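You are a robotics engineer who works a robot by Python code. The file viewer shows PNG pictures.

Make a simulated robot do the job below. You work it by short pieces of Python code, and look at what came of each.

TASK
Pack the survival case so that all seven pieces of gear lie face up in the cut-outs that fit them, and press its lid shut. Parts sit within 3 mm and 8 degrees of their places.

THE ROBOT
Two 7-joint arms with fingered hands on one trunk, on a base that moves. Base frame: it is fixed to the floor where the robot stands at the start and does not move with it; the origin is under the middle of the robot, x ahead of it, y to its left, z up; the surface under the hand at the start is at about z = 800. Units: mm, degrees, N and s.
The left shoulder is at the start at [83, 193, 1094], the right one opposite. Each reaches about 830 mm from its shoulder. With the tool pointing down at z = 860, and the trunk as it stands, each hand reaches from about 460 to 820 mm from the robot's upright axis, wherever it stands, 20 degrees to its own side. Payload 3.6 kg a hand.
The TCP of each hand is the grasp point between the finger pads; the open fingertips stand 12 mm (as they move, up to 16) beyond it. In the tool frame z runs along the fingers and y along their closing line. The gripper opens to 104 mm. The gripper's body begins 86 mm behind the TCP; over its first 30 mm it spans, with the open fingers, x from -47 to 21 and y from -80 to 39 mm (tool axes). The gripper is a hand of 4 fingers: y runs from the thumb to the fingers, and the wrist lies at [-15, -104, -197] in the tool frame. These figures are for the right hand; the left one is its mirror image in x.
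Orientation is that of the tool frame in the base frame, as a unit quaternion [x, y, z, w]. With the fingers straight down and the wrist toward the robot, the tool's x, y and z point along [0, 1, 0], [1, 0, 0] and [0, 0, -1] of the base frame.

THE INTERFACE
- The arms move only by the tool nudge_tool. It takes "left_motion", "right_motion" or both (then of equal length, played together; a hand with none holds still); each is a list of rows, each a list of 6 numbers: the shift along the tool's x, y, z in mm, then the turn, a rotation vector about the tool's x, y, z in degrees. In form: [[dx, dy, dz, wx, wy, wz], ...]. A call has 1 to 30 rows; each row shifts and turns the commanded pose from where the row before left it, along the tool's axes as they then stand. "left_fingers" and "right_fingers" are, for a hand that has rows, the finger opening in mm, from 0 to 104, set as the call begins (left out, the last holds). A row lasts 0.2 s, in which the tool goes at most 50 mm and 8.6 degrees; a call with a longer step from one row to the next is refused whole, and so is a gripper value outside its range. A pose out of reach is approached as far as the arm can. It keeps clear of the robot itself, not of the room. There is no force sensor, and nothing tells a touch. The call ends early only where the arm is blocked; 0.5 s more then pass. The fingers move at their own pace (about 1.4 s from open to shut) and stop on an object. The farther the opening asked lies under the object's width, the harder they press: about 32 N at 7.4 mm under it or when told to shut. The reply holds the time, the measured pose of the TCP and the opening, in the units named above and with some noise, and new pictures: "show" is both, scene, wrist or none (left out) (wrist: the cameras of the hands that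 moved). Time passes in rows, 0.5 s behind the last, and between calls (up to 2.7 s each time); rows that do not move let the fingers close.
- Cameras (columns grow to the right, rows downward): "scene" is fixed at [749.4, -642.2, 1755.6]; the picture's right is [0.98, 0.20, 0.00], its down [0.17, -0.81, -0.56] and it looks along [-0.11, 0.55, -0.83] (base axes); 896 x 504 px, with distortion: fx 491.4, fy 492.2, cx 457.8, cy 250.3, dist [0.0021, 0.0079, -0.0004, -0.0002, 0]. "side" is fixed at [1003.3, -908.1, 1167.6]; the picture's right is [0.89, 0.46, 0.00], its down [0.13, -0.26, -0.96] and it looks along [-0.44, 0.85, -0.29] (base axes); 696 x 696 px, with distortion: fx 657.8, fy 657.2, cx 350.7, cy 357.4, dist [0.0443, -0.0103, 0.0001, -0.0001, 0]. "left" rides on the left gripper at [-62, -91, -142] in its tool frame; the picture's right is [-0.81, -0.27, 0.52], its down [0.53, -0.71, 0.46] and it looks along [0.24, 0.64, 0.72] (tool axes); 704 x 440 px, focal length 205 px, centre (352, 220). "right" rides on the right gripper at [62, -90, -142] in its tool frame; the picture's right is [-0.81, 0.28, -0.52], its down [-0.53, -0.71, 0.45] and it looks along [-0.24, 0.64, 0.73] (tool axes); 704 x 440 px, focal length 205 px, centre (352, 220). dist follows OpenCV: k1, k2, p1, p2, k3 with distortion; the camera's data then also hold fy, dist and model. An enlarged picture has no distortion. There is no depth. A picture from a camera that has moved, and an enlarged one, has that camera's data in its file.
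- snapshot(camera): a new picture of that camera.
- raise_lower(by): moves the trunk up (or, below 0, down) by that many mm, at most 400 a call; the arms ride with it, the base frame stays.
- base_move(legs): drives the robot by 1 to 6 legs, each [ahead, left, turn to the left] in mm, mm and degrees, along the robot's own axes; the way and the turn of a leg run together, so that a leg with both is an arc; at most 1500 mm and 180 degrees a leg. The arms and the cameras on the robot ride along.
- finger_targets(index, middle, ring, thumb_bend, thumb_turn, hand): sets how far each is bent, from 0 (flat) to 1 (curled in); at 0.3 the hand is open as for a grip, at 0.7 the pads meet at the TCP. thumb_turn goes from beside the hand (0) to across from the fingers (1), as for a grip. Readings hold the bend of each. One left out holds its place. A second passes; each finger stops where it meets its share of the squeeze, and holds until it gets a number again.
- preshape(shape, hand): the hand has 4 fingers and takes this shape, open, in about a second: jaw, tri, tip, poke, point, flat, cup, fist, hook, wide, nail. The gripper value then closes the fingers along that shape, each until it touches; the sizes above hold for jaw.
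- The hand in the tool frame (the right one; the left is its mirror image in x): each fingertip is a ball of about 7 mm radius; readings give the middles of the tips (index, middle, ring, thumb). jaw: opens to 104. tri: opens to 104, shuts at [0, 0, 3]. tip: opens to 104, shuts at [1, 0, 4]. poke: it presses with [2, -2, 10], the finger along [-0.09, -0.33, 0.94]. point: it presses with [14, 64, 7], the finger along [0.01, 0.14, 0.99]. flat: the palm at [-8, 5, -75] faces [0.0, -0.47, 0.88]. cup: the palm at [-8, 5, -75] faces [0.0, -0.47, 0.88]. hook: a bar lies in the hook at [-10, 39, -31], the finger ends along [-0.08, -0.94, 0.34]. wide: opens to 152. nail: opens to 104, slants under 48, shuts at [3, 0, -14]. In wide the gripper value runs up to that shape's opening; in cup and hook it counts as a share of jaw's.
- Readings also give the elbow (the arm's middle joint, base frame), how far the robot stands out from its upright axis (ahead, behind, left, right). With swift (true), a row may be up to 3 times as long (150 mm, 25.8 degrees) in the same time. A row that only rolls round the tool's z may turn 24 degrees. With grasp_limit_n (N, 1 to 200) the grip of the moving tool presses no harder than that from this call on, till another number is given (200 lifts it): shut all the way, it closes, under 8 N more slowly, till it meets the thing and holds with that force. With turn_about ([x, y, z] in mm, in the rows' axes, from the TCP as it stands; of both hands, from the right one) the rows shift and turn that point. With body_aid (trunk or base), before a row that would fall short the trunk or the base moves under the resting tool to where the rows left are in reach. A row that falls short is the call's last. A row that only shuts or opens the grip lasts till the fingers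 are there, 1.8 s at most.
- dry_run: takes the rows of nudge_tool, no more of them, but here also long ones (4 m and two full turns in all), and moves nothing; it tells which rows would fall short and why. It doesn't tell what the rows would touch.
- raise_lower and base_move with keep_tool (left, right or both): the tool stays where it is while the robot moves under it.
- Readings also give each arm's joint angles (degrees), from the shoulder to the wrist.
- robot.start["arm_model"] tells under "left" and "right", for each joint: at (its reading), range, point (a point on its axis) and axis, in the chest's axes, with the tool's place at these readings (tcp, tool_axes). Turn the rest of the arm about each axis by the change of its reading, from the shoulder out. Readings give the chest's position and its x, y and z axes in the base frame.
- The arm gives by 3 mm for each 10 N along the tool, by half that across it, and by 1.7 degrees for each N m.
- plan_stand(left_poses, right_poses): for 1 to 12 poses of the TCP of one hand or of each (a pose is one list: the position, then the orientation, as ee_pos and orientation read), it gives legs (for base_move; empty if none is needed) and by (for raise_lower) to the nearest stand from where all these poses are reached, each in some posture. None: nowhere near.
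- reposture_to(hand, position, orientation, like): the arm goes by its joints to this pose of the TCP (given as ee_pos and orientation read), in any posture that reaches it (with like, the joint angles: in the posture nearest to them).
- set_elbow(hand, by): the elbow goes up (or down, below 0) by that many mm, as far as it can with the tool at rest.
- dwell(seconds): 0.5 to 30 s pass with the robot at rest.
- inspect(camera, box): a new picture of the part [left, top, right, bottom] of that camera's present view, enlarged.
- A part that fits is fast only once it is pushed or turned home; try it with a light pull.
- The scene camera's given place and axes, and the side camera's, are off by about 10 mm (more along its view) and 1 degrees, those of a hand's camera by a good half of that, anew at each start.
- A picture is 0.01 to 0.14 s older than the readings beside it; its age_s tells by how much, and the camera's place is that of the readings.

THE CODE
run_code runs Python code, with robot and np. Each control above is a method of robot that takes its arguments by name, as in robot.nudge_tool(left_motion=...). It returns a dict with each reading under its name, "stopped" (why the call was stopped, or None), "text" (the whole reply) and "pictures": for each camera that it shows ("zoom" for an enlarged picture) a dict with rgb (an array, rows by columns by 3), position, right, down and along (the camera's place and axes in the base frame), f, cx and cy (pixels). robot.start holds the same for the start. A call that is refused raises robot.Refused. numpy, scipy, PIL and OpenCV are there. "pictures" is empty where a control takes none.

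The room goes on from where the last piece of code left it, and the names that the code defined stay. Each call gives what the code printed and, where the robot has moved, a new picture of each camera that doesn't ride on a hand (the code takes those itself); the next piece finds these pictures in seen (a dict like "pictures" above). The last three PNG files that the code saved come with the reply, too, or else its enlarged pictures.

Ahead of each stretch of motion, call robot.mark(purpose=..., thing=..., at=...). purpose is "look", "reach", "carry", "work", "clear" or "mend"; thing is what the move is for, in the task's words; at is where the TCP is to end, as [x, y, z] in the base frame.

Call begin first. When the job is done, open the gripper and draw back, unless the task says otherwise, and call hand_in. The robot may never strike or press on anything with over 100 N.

Request:
begin()

```text
The code runs in /workdir/runs/start0.
time_s: 0.0
left_ee_pos: [528.6, 251.4, 1020.8]
left_orientation: [0.707, 0.707, 0.0, 0.0]
left_opening: 103.7
left_shape: jaw
left_bend: [0.3, 0.3, 0.3, 0.3, 0.97]
left_fingertips: [[-5.8, 58.2, 3.1], [10.5, 59.0, 3.8], [28.1, 59.6, -0.1], [0.4, -58.8, 2.1]]
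left_joint angles: [93.3, 46.3, -23.2, 115.1, 55.3, -111.2, 36.4]
left_elbow: [289.5, 411.1, 1008.3]
right_ee_pos: [558.7, -220.4, 1051.4]
right_orientation: [0.706, 0.708, 0.0, 0.001]
right_opening: 103.6
right_shape: jaw
right_bend: [0.3, 0.3, 0.3, 0.3, 0.97]
right_fingertips: [[5.6, 58.3, 3.2], [-11.8, 58.8, 4.3], [-28.0, 59.3, -0.4], [0.0, -58.7, 2.0]]
right_joint angles: [112.7, 48.5, -45.9, 106.8, -117.0, 102.3, -136.6]
right_elbow: [307.0, -414.1, 1075.1]
trunk travel left (down, up): [-325.0, 211.0]
robot x, y, heading: [-3.1, -1.1, 0.2]
stands out: [635.0, 279.0, 489.0, 491.0]
chest position: [64.8, -0.7, 1104.3]
chest axes: [[0.8388, 0.0, -0.5444], [0.0, 1.0, 0.0], [0.5444, 0.0, 0.8388]]
at 0 s; pictures: scene, side
```

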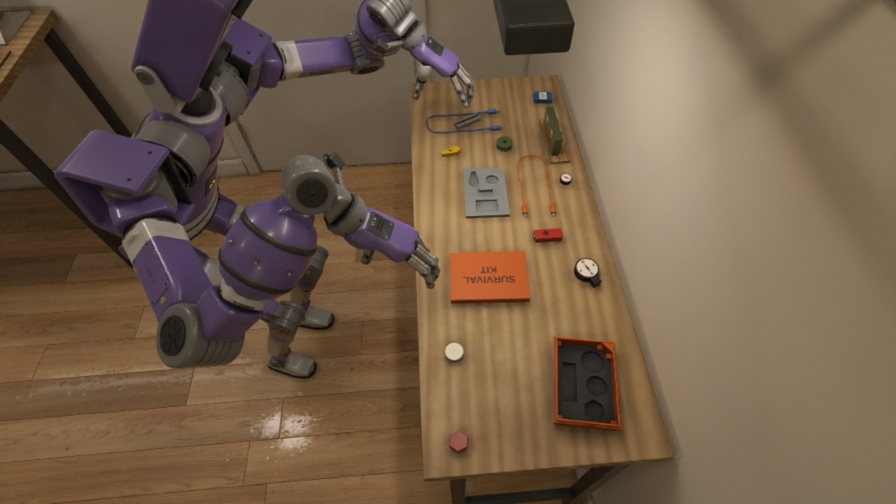

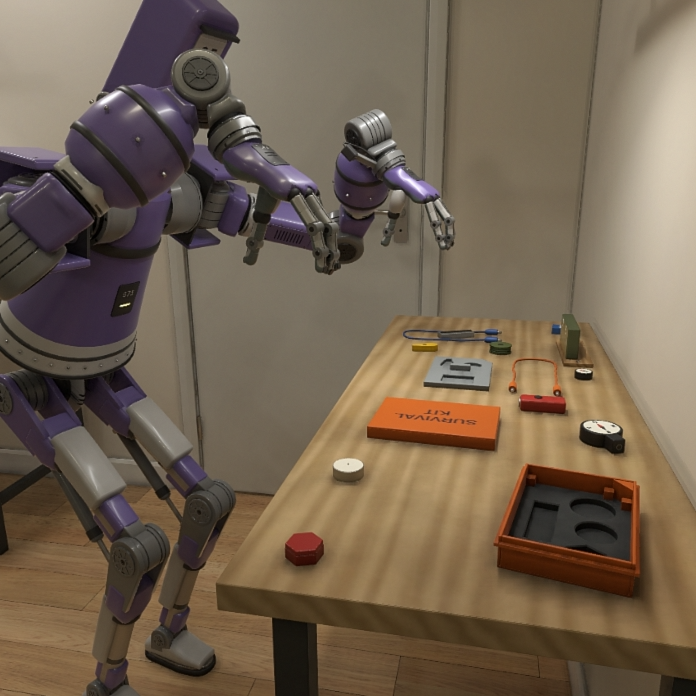

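```python
from PIL import Image
print(robot.start.keys())
print(robot.start["arm_model"])
def save(p,name):
    Image.fromarray(p['rgb']).save(name)
r=robot.inspect(camera="scene",box=[530,320,650,440]); save(r['pictures']['zoom'],'a.png'); print({k:v for k,v in r['pictures']['zoom'].items() if k!='rgb'}, r['pictures']['zoom']['rgb'].shape)
r=robot.inspect(camera="scene",box=[420,130,590,250]); save(r['pictures']['zoom'],'b.png')
r=robot.inspect(camera="scene",box=[420,70,590,170]); save(r['pictures']['zoom'],'c.png')
```

```text
dict_keys(['stopped', 'text', 'time_s', 'left_ee_pos', 'left_orientation', 'left_opening', 'left_shape', 'left_bend', 'left_fingertips', 'left_joint angles', 'left_elbow', 'right_ee_pos', 'right_orientation', 'right_opening', 'right_shape', 'right_bend', 'right_fingertips', 'right_joint angles', 'right_elbow', 'trunk travel left (down, up)', 'robot x, y, heading', 'stands out', 'chest position', 'chest axes', 'pictures', 'arm_model'])
{'left': {'at': [93.3, 46.32, -23.22, 115.12, 55.28, -111.18, 36.43], 'range': [[-66.0, 170.0], [-23.0, 147.0], [-147.0, 147.0], [2.0, 144.0], [-164.0, 164.0], [-115.0, 115.0], [-172.0, 172.0]], 'point': [[20.0, 124.6, 0.0], [20.0, 192.6, 0.0], [84.5, 260.3, 3.7], [241.9, 410.3, 39.6], [255.3, 375.0, 128.6], [239.1, 266.6, 290.9], [290.8, 266.6, 272.1]], 'axis': [[0.0, -1.0, 0.0], [-0.0575, 0.0, 0.9983], [-0.6895, -0.7232, -0.0397], [0.6862, -0.6347, -0.3554], [0.0827, 0.5536, -0.8287], [-0.2032, -0.8047, -0.5578], [-0.9396, 0.0, 0.3422]], 'slides': [False, False, False, False, False, False, False], 'tcp': [434.1, 251.6, 182.3], 'tool_axes': [[0.0, 1.0, -0.0002], [0.8388, 0.0001, 0.5445], [0.5445, -0.0001, -0.8388]]}, 'right': {'at': [112.71, 48.53, -45.9, 106.81, -117.04, 102.33, -136.55], 'range': [[-66.0, 170.0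], [-23.0, 147.0], [-147.0, 147.0], [2.0, 144.0], [-164.0, 164.0], [-115.0, 115.0], [-172.0, 172.0]], 'point': [[20.0, -124.6, 0.0], [20.0, -192.6, 0.0], [77.2, -262.8, 23.9], [217.2, -412.5, 104.5], [240.0, -367.5, 187.0], [248.1, -235.9, 331.8], [299.8, -235.9, 313.0]], 'axis': [[0.0, -1.0, 0.0], [0.386, 0.0, -0.9225], [0.6109, -0.7493, 0.2556], [-0.7583, -0.4608, 0.4612], [0.0414, 0.6719, 0.7395], [-0.2348, 0.7259, -0.6465], [0.9399, -0.0001, -0.3414]], 'slides': [False, False, False, False, False, False, False], 'tcp': [443.2, -221.0, 223.4], 'tool_axes': [[0.0, 1.0, -0.0002], [0.8383, 0.0001, 0.5451], [0.5451, -0.0002, -0.8383]]}}
{'position': array([ 749.4, -642.2, 1755.6]), 'right': array([0.9799, 0.1995, 0.    ]), 'down': array([ 0.1654, -0.8126, -0.5589]), 'along': array([-0.1115,  0.5476, -0.8293]), 'f': 2073.5, 'cx': -109.8, 'cy': -293.6, 'age_s': 0.1} (506, 896, 3)
at 0 s; pictures: a.png, b.png, c.png
```

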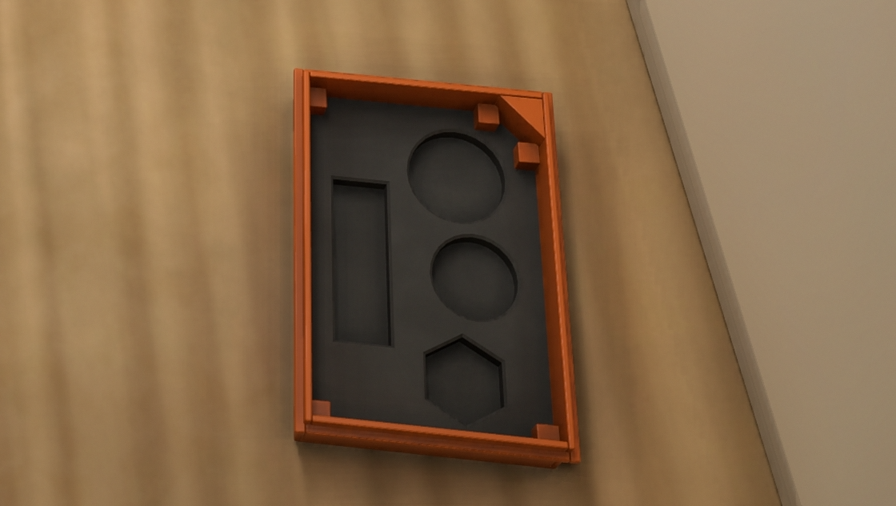

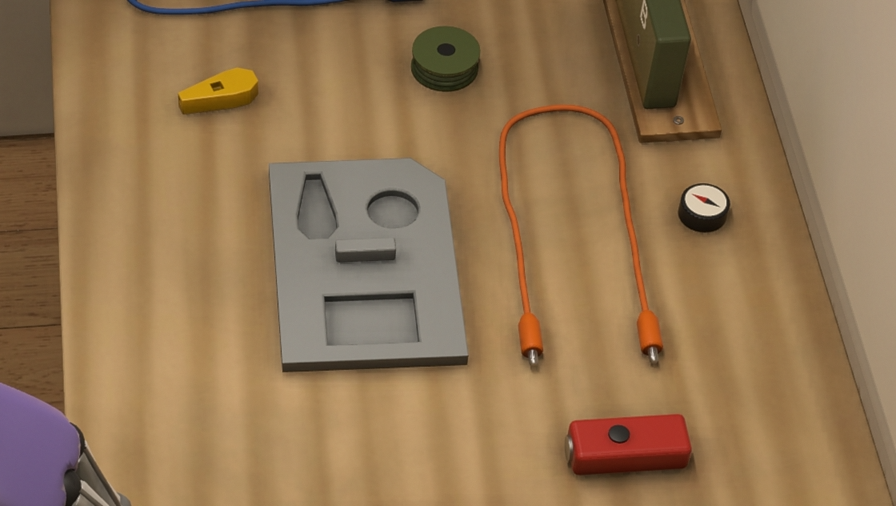

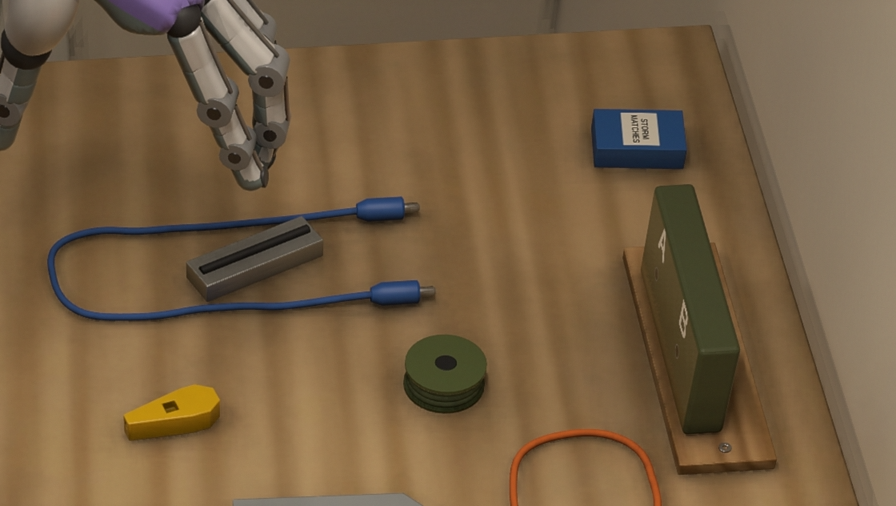

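```python
r=robot.inspect(camera="scene",box=[430,220,620,320]); save(r['pictures']['zoom'],'a.png')
r=robot.inspect(camera="scene",box=[420,330,520,460]); save(r['pictures']['zoom'],'b.png')
r=robot.inspect(camera="side",box=[480,440,660,620]); save(r['pictures']['zoom'],'c.png')
```

```text
at 0 s; pictures: a.png, b.png, c.png
```

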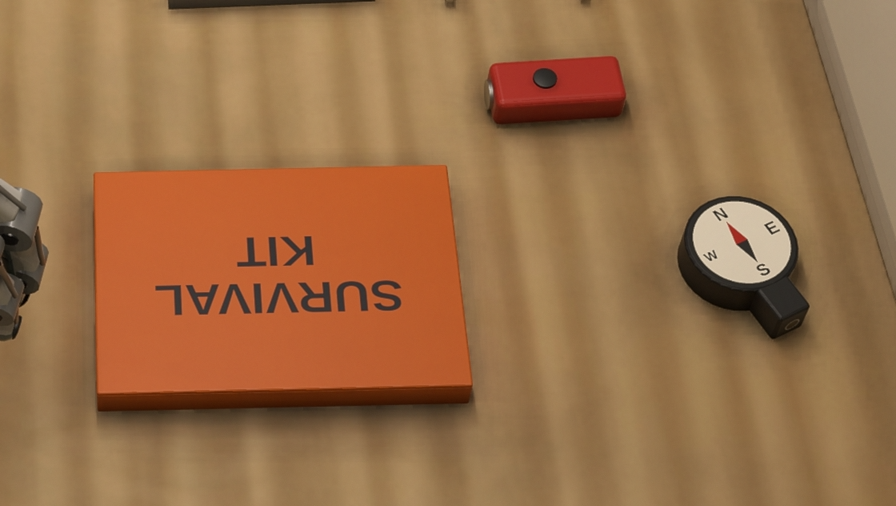

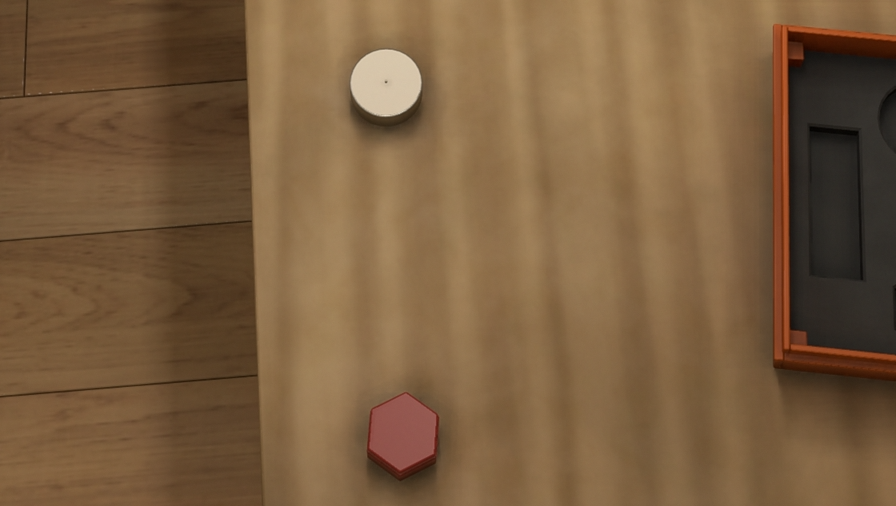

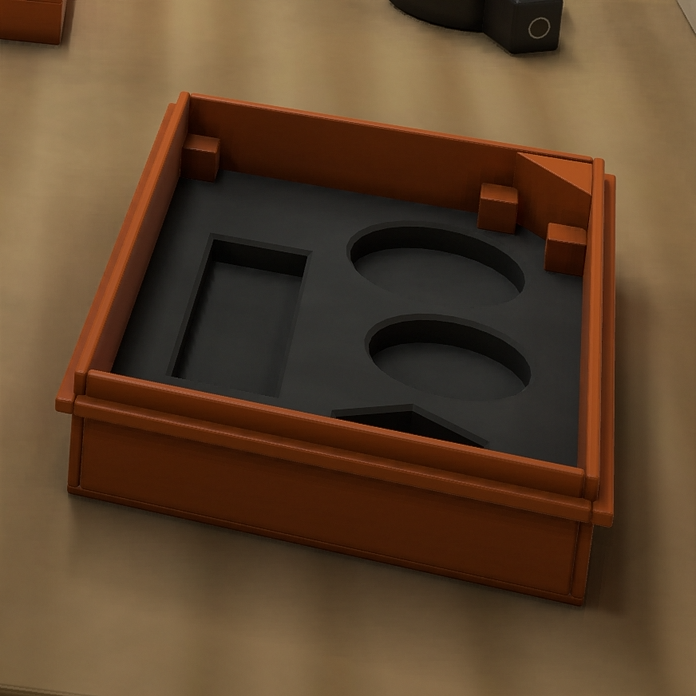

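```python
r=robot.inspect(camera="side",box=[390,290,610,420]); save(r['pictures']['zoom'],'a.png')
r=robot.inspect(camera="side",box=[350,370,640,470]); save(r['pictures']['zoom'],'b.png')
r=robot.inspect(camera="side",box=[260,440,400,580]); save(r['pictures']['zoom'],'c.png')
```

```text
at 0 s; pictures: a.png, b.png, c.png
```

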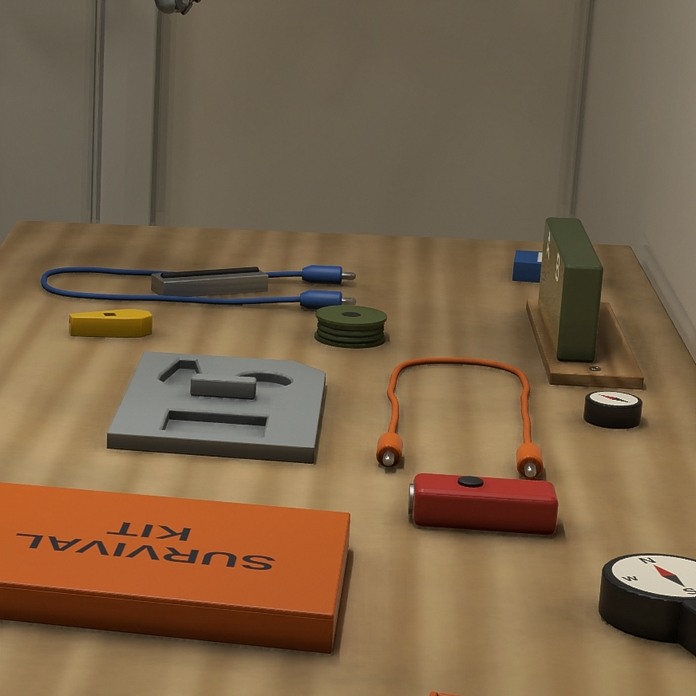

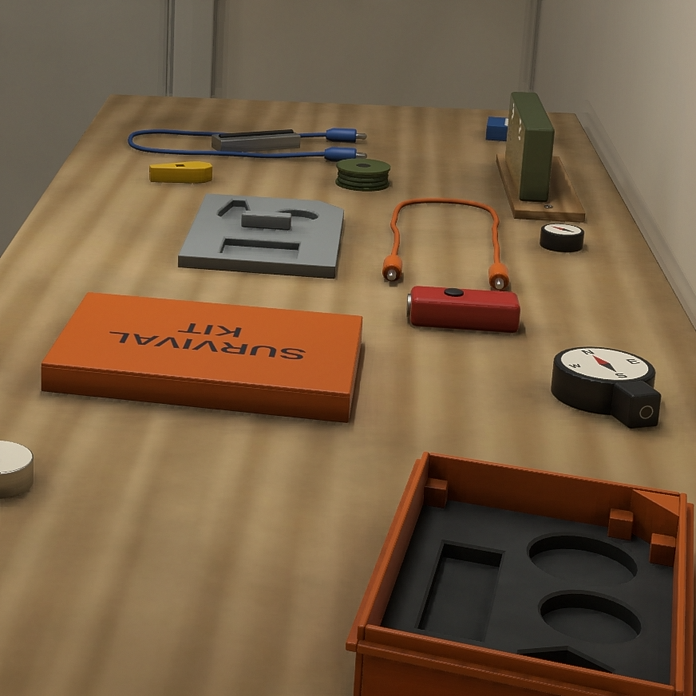

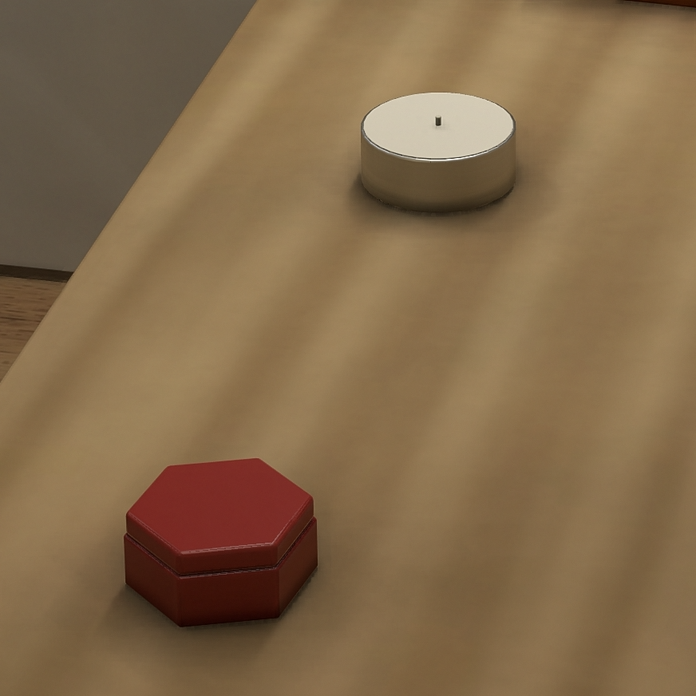

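```python
import cv2, pickle
from scipy.spatial.transform import Rotation as Rot
from scipy.optimize import least_squares
def ray(p,u,v):
    d=np.array(p['along'])+np.array(p['right'])*(u-p['cx'])/p['f']+np.array(p['down'])*(v-p['cy'])/p['f']
    return np.array(p['position'],float), d/np.linalg.norm(d)
def onz(p,u,v,z):
    o,d=ray(p,u,v); return o+d*(z-o[2])/d[2]
def proj(p,X):
    X=np.atleast_2d(X)-p['position']
    zc=X@p['along']
    return np.stack([p['cx']+p['f']*(X@p['right'])/zc,p['cy']+p['f']*(X@p['down'])/zc],-1)
def zoom(cam,cx,cy,w=None):
    if cam=='scene':
        w=w or 149; h=w*504/896
    elif cam=='side':
        w=w or 116; h=w
    else:
        w=w or 117; h=w*440/704
    box=[int(round(cx-w/2)),int(round(cy-h/2)),int(round(cx+w/2)),int(round(cy+h/2))]
    return robot.inspect(camera=cam,box=box)['pictures']['zoom']
Z={}
Z['s_case']=zoom('scene',587,383,170)
Z['s_tray']=zoom('scene',487,180)
Z['s_far']=zoom('scene',500,120)
save(Z['s_case'],'a.png');save(Z['s_tray'],'b.png');save(Z['s_far'],'c.png')
for k in Z: print(k,{a:b for a,b in Z[k].items() if a!='rgb'},Z[k]['rgb'].shape)
for c in ['scene','side']: print({a:b for a,b in robot.start['pictures'][c].items() if a!='rgb'})
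```

```text
s_case {'position': array([ 749.4, -642.2, 1755.6]), 'right': array([0.9799, 0.1995, 0.    ]), 'down': array([ 0.1654, -0.8126, -0.5589]), 'along': array([-0.1115,  0.5476, -0.8293]), 'f': 2592.4, 'cx': -233.4, 'cy': -446.3, 'age_s': 0.1} (506, 896, 3)
s_tray {'position': array([ 749.4, -642.2, 1755.6]), 'right': array([0.9799, 0.1995, 0.    ]), 'down': array([ 0.1654, -0.8126, -0.5589]), 'along': array([-0.1115,  0.5476, -0.8293]), 'f': 2935.7, 'cx': 273.3, 'cy': 671.9, 'age_s': 0.1} (506, 896, 3)
s_far {'position': array([ 749.4, -642.2, 1755.6]), 'right': array([0.9799, 0.1995, 0.    ]), 'down': array([ 0.1654, -0.8126, -0.5589]), 'along': array([-0.1115,  0.5476, -0.8293]), 'f': 2965.7, 'cx': 193.3, 'cy': 1037.3, 'age_s': 0.1} (506, 896, 3)
{'position': array([ 749.4, -642.2, 1755.6]), 'right': array([0.9799, 0.1995, 0.    ]), 'down': array([ 0.1654, -0.8126, -0.5589]), 'along': array([-0.1115,  0.5476, -0.8293]), 'f': 491.4, 'cx': 457.8, 'cy': 250.3, 'fy': 492.2, 'dist': array([ 0.0021,  0.0079, -0.0004, -0.0002,  0.    ]), 'model': 'radial', 'age_s': 0.1}
{'position': array([1003.3, -908.1, 1167.6]), 'right': array([0.8861, 0.4635, 0.    ]), 'down': array([ 0.1337, -0.2555, -0.9575]), 'along': array([-0.4439,  0.8484, -0.2883]), 'f': 657.8, 'cx': 350.7, 'cy': 357.4, 'fy': 657.2, 'dist': array([ 0.0443, -0.0103,  0.0001, -0.0001,  0.    ]), 'model': 'radial', 'age_s': 0.104}
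at 0 s; pictures: a.png, b.png, c.png
```

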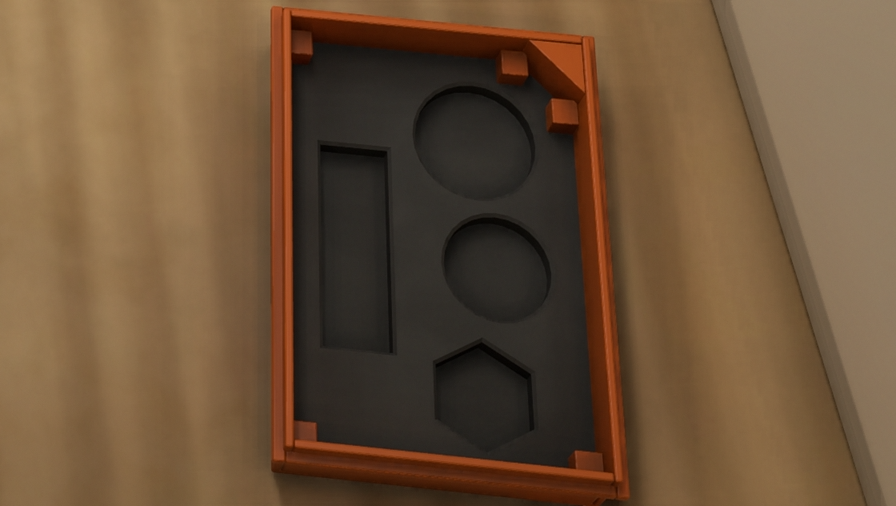

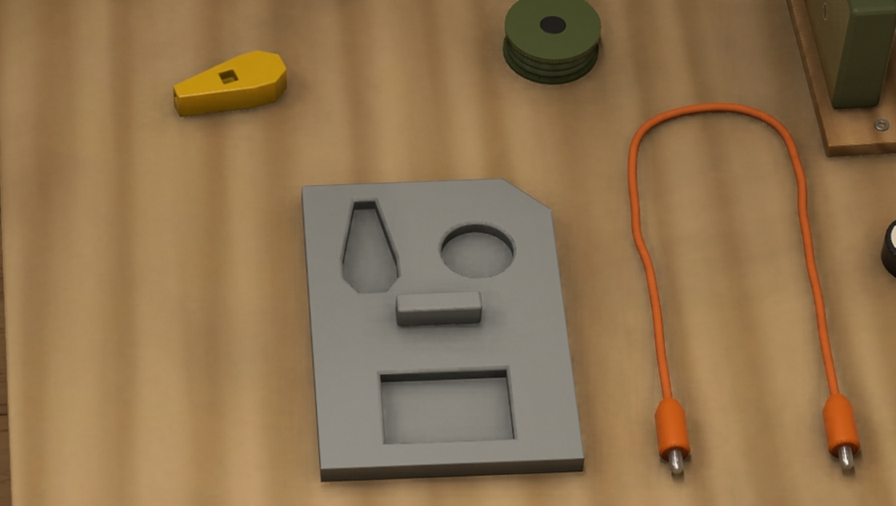

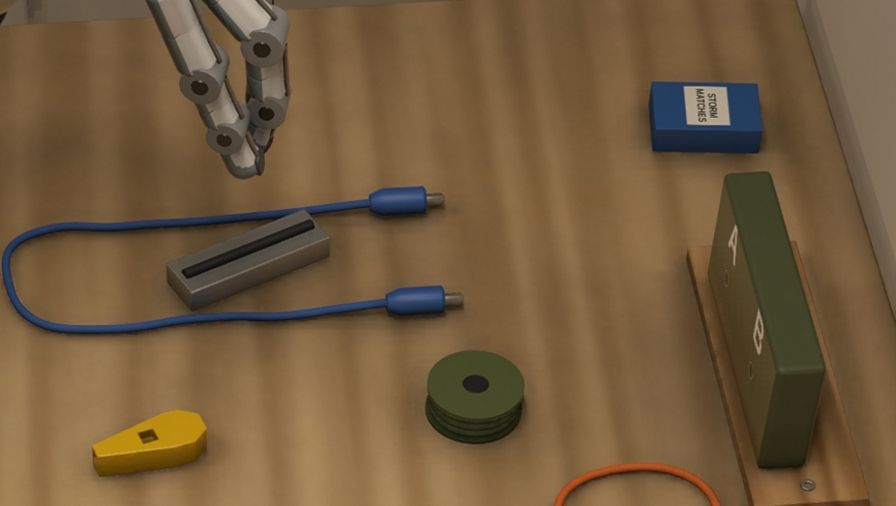

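```python
H0={}
for c in ['left','right']:
    r=robot.snapshot(camera=c); H0[c]=r['pictures'][c]; print({a:b for a,b in H0[c].items() if a!='rgb'})
    Image.fromarray(H0[c]['rgb']).resize((1408,880),Image.LANCZOS).save(c+'.png')
```

```text
{'position': array([ 439.1,  189.3, 1163.9]), 'right': array([-0.2738, -0.8107, -0.5175]), 'down': array([-0.7138,  0.5319, -0.4556]), 'along': array([ 0.6446,  0.2446, -0.7243]), 'f': 205.1, 'cx': 352.0, 'cy': 220.0, 'age_s': 0.036}
{'position': array([ 468.6, -159.9, 1192.2]), 'right': array([ 0.273 , -0.81  ,  0.5189]), 'down': array([-0.7125, -0.5327, -0.4566]), 'along': array([ 0.6463, -0.2451, -0.7227]), 'f': 205.1, 'cx': 352.0, 'cy': 220.0, 'age_s': 0.018}
at 0 s; pictures: left.png, right.png
```

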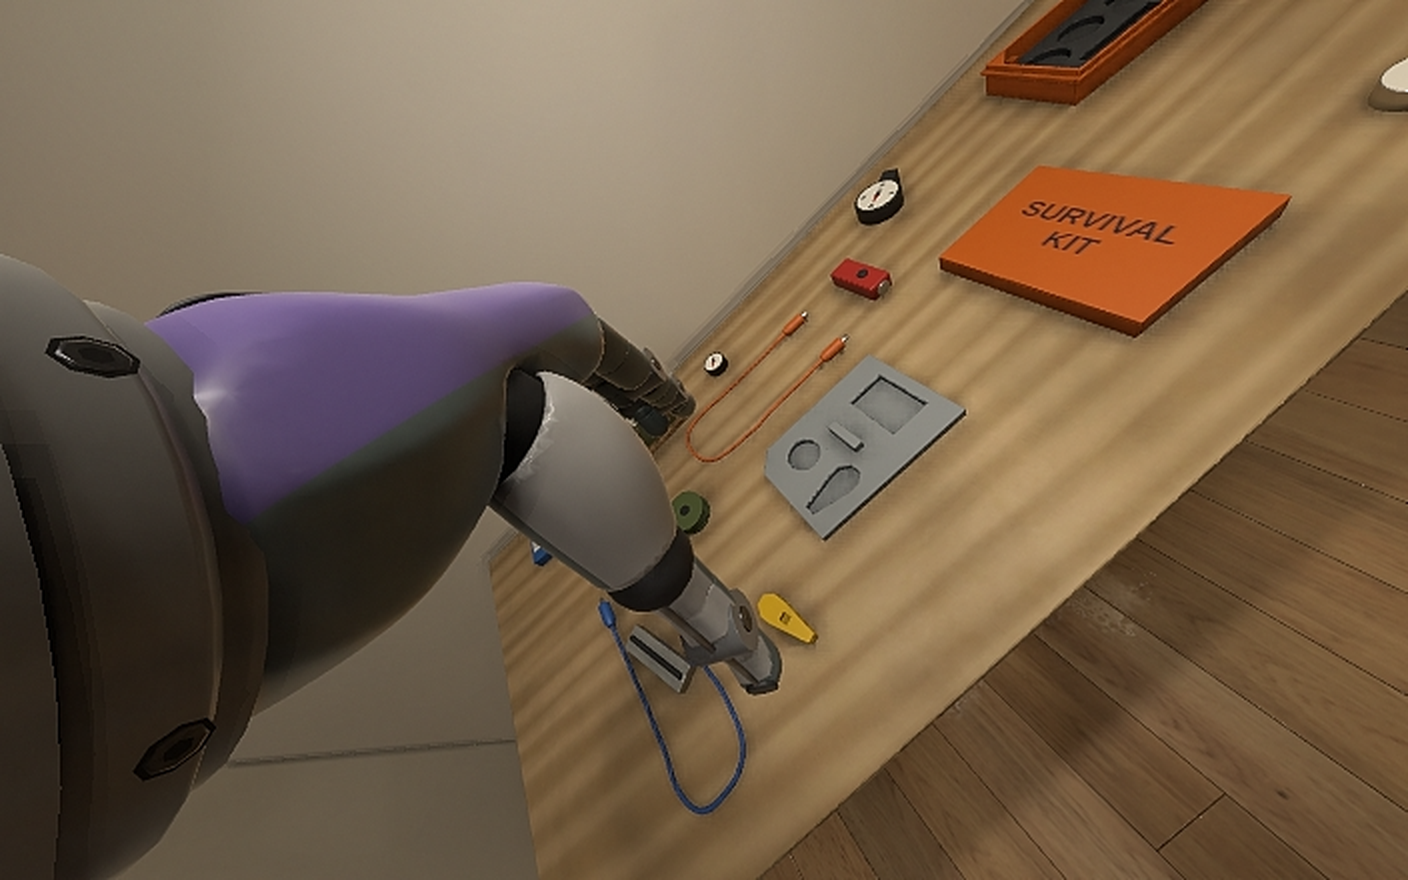

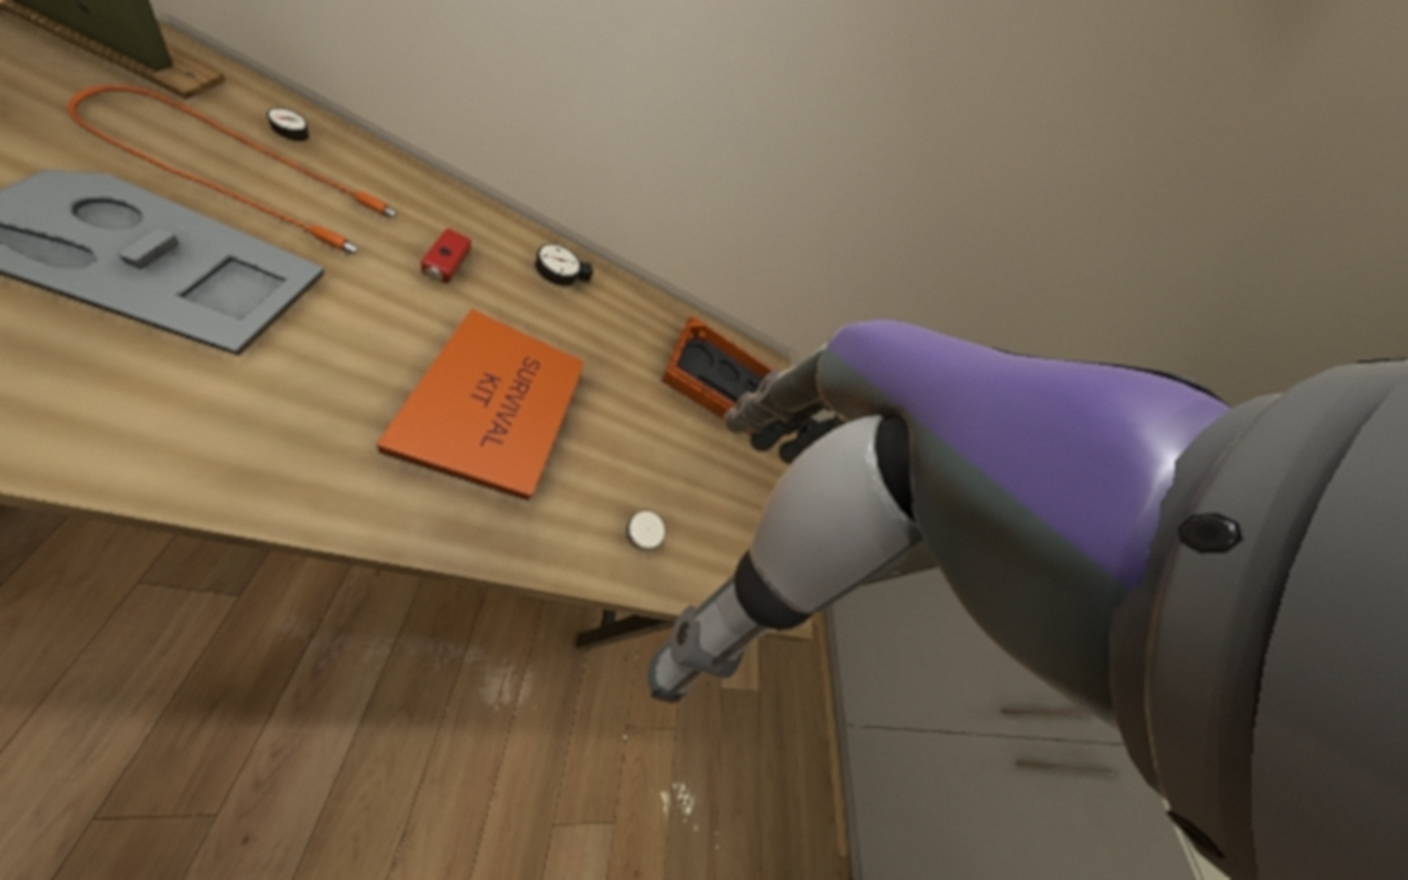

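```python
def show(p,name,pts=None,scale=1.0,crop=None,gamma=1.0,grid=None,lines=None):
    im=p['rgb'].copy()
    if gamma!=1.0: im=(255*(im/255.)**gamma).astype(np.uint8)
    x0=y0=0
    if crop is not None:
        x0,y0,x1,y1=[int(c) for c in crop]; x0=max(x0,0); y0=max(y0,0); im=im[y0:y1,x0:x1]
    im=cv2.resize(im,None,fx=scale,fy=scale,interpolation=cv2.INTER_CUBIC)
    im=np.ascontiguousarray(im)
    T=lambda q:((q[0]-x0+0.5)*scale-0.5,(q[1]-y0+0.5)*scale-0.5)
    if lines is not None:
        for L in lines:
            q=np.array([T(a) for a in L])
            cv2.polylines(im,[np.round(q*16).astype(np.int32)],False,(0,255,255),1,cv2.LINE_AA,4)
    if pts is not None:
        for q in pts:
            a=T(q); cv2.circle(im,(int(a[0]*16),int(a[1]*16)),32,(0,255,0),1,cv2.LINE_AA,4)
    if name: Image.fromarray(im).save(name)
    return im
Z['s_lid']=zoom('scene',490,277)
Z['s_comp']=zoom('scene',570,255)
Z['s_tea']=zoom('scene',455,352)
Z['s_hex']=zoom('scene',470,445)
Z['s_btn']=zoom('scene',545,175)
Z['s_rh']=zoom('scene',400,255)
Z['s_lh']=zoom('scene',445,80)
Z['d_lid']=zoom('side',433,422,150)
Z['d_tray']=zoom('side',460,362)
Z['d_far']=zoom('side',550,360)
Z['d_comp']=zoom('side',572,420)
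Z['d_case']=zoom('side',570,530,160)
Z['d_tea']=zoom('side',330,505,140)
Z['d_rh']=zoom('side',295,235)
Z['d_lh']=zoom('side',420,215)
Z['l_lid']=zoom('left',557,125,200)
Z['l_tray']=zoom('left',420,225,170)
Z['l_comp']=zoom('left',450,95,190)
Z['l_wh']=zoom('left',345,300,190)
Z['r_lid']=zoom('right',260,205,200)
Z['r_tray']=zoom('right',100,110,200)
Z['r_case']=zoom('right',330,170,130)
save(Z['s_lid'],'a.png');save(Z['d_lid'],'b.png');save(Z['l_lid'],'c.png')
```

```text
at 0 s; pictures: a.png, b.png, c.png
```

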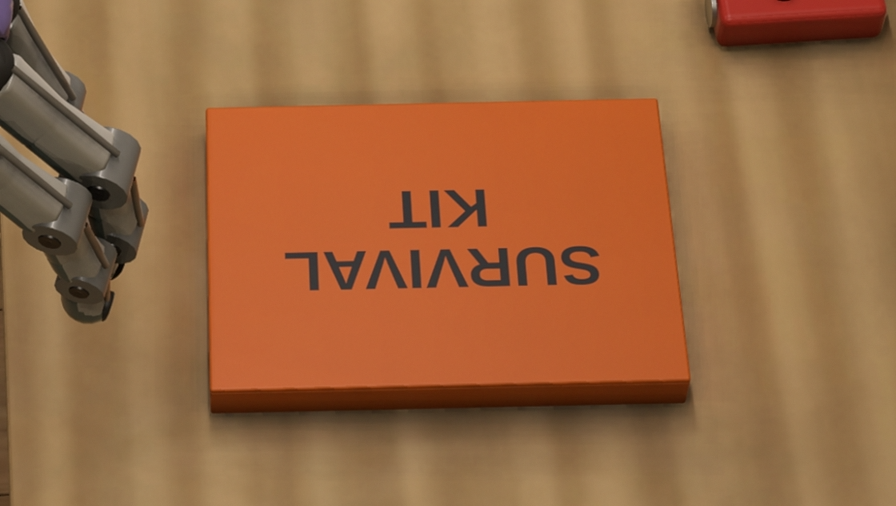

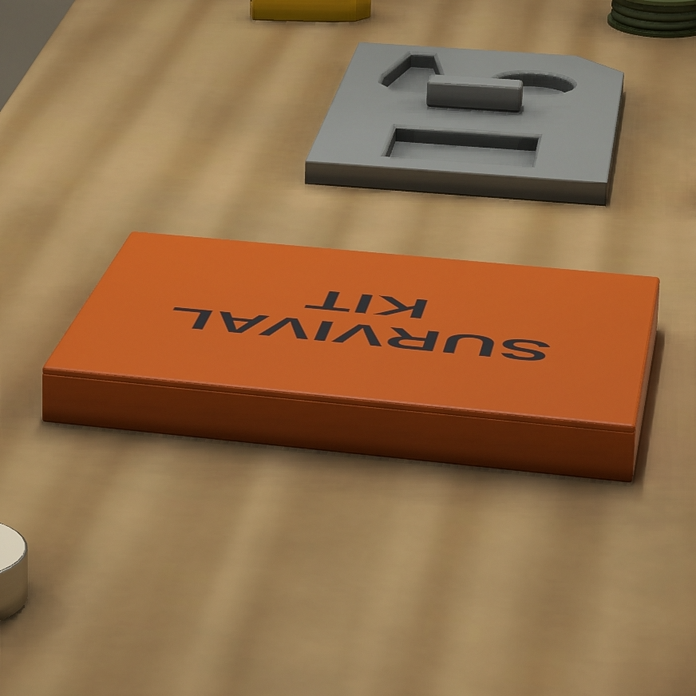

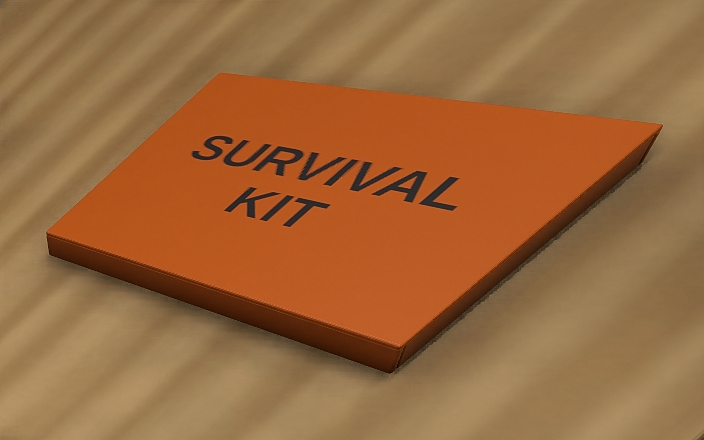

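```python
save(Z['r_lid'],'a.png');save(Z['r_tray'],'b.png');save(Z['r_case'],'c.png')
```

```text
at 0 s; pictures: a.png, b.png, c.png
```

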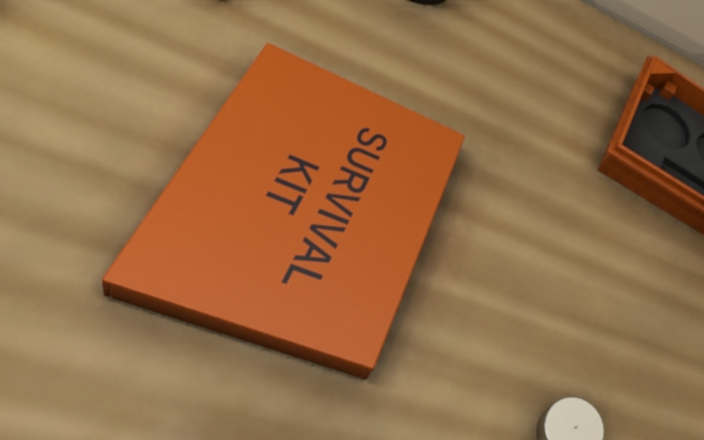

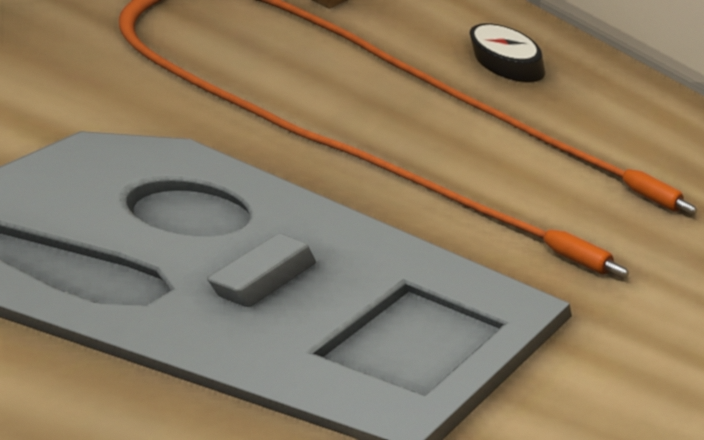

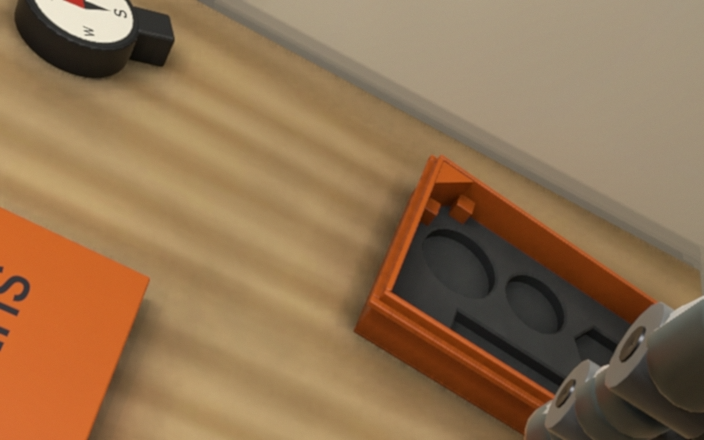

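```python
save(Z['l_tray'],'a.png');save(Z['l_comp'],'b.png');save(Z['l_wh'],'c.png')
```

```text
at 0 s; pictures: a.png, b.png, c.png
```

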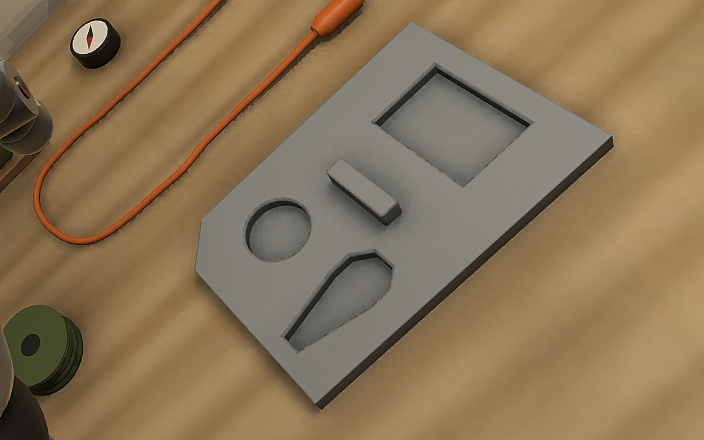

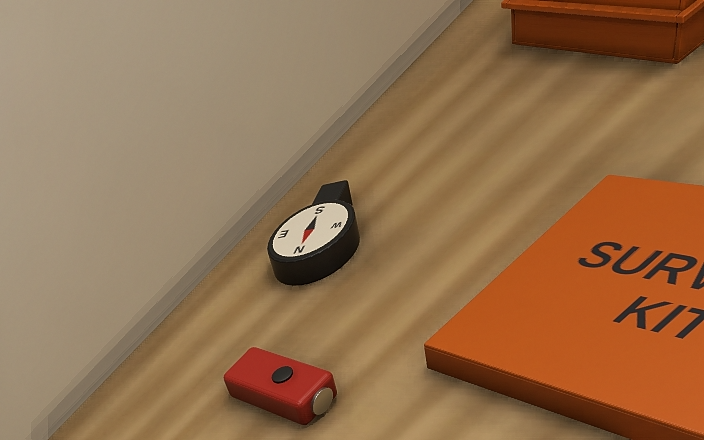

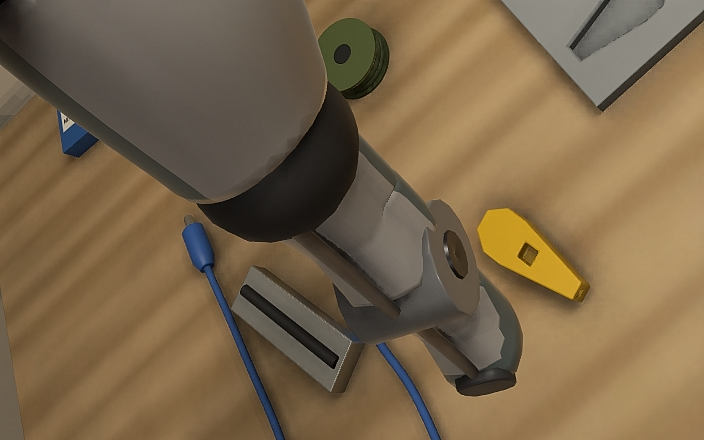

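```python
save(Z['d_tray'],'a.png');save(Z['d_far'],'b.png');save(Z['d_comp'],'c.png')
```

```text
at 0 s; pictures: a.png, b.png, c.png
```

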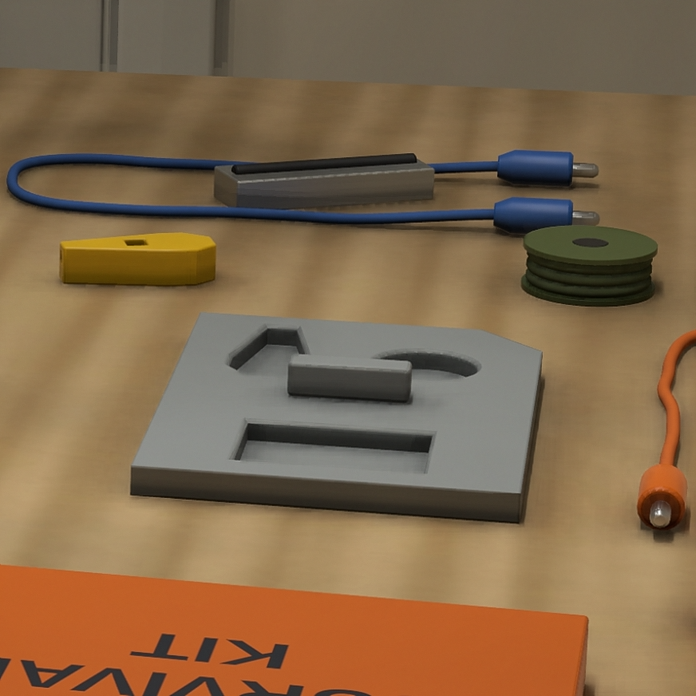

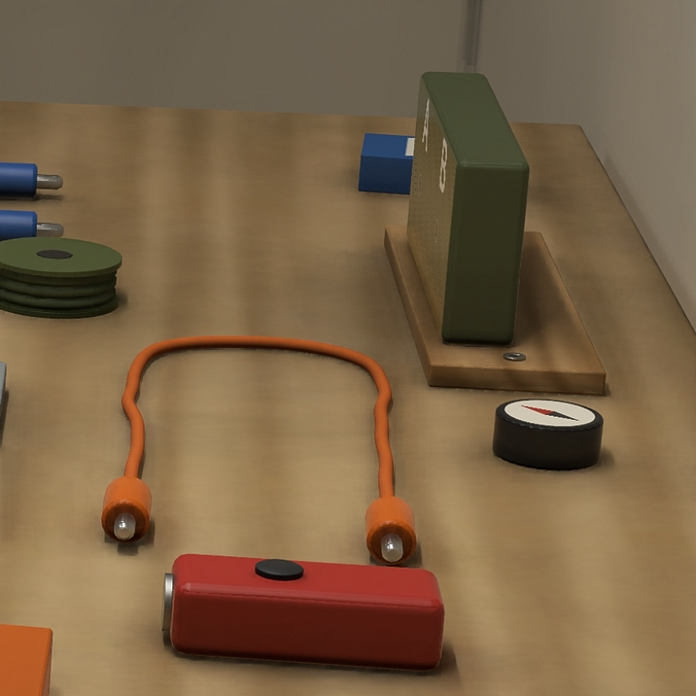

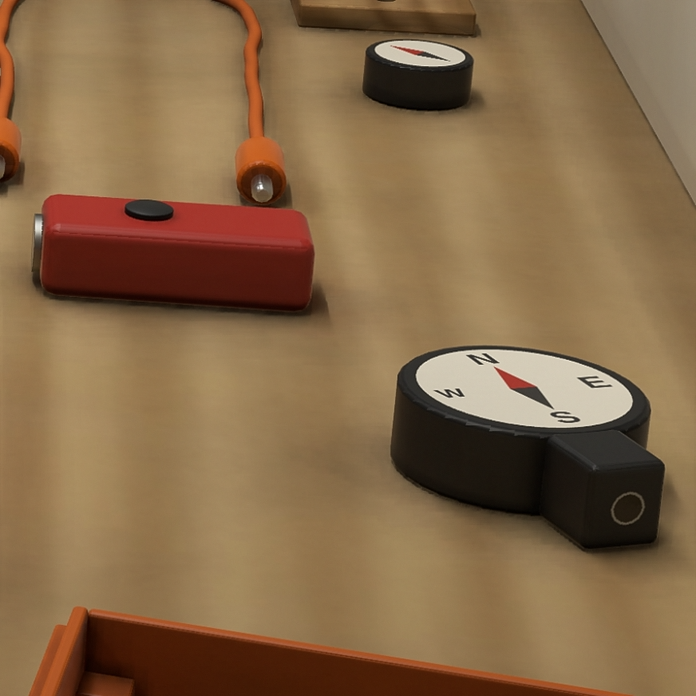

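```python
save(Z['s_comp'],'a.png');save(Z['s_btn'],'b.png');save(Z['s_tea'],'c.png')
```

```text
at 0 s; pictures: a.png, b.png, c.png
```

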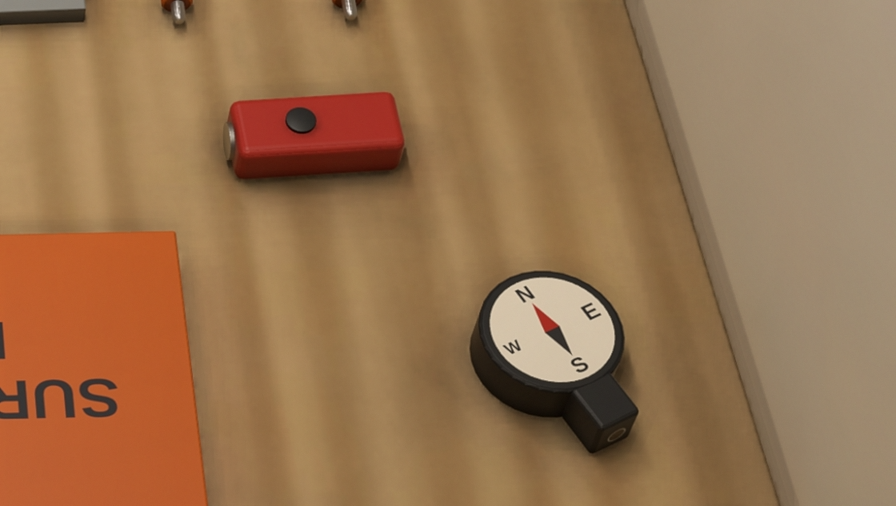

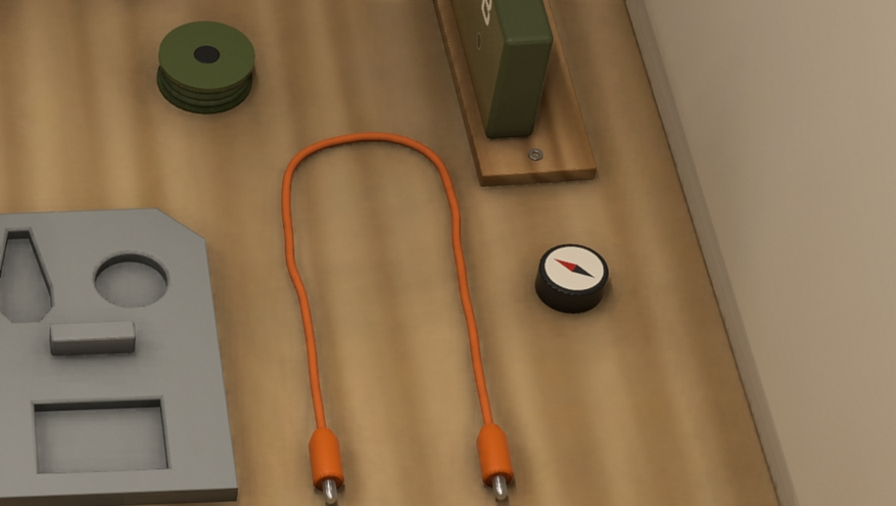

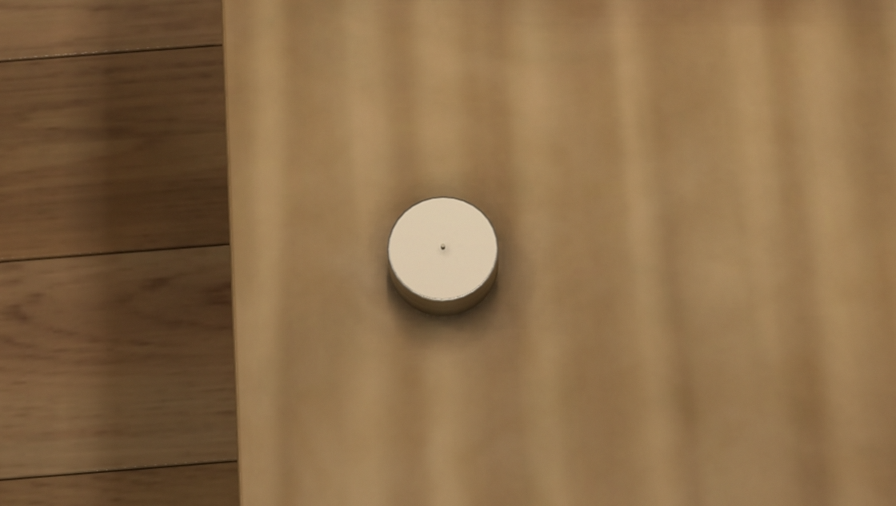

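```python
save(Z['s_hex'],'a.png');show(Z['d_case'],'b.png',gamma=0.7);save(Z['d_tea'],'c.png')
```

```text
at 0 s; pictures: a.png, b.png, c.png
```

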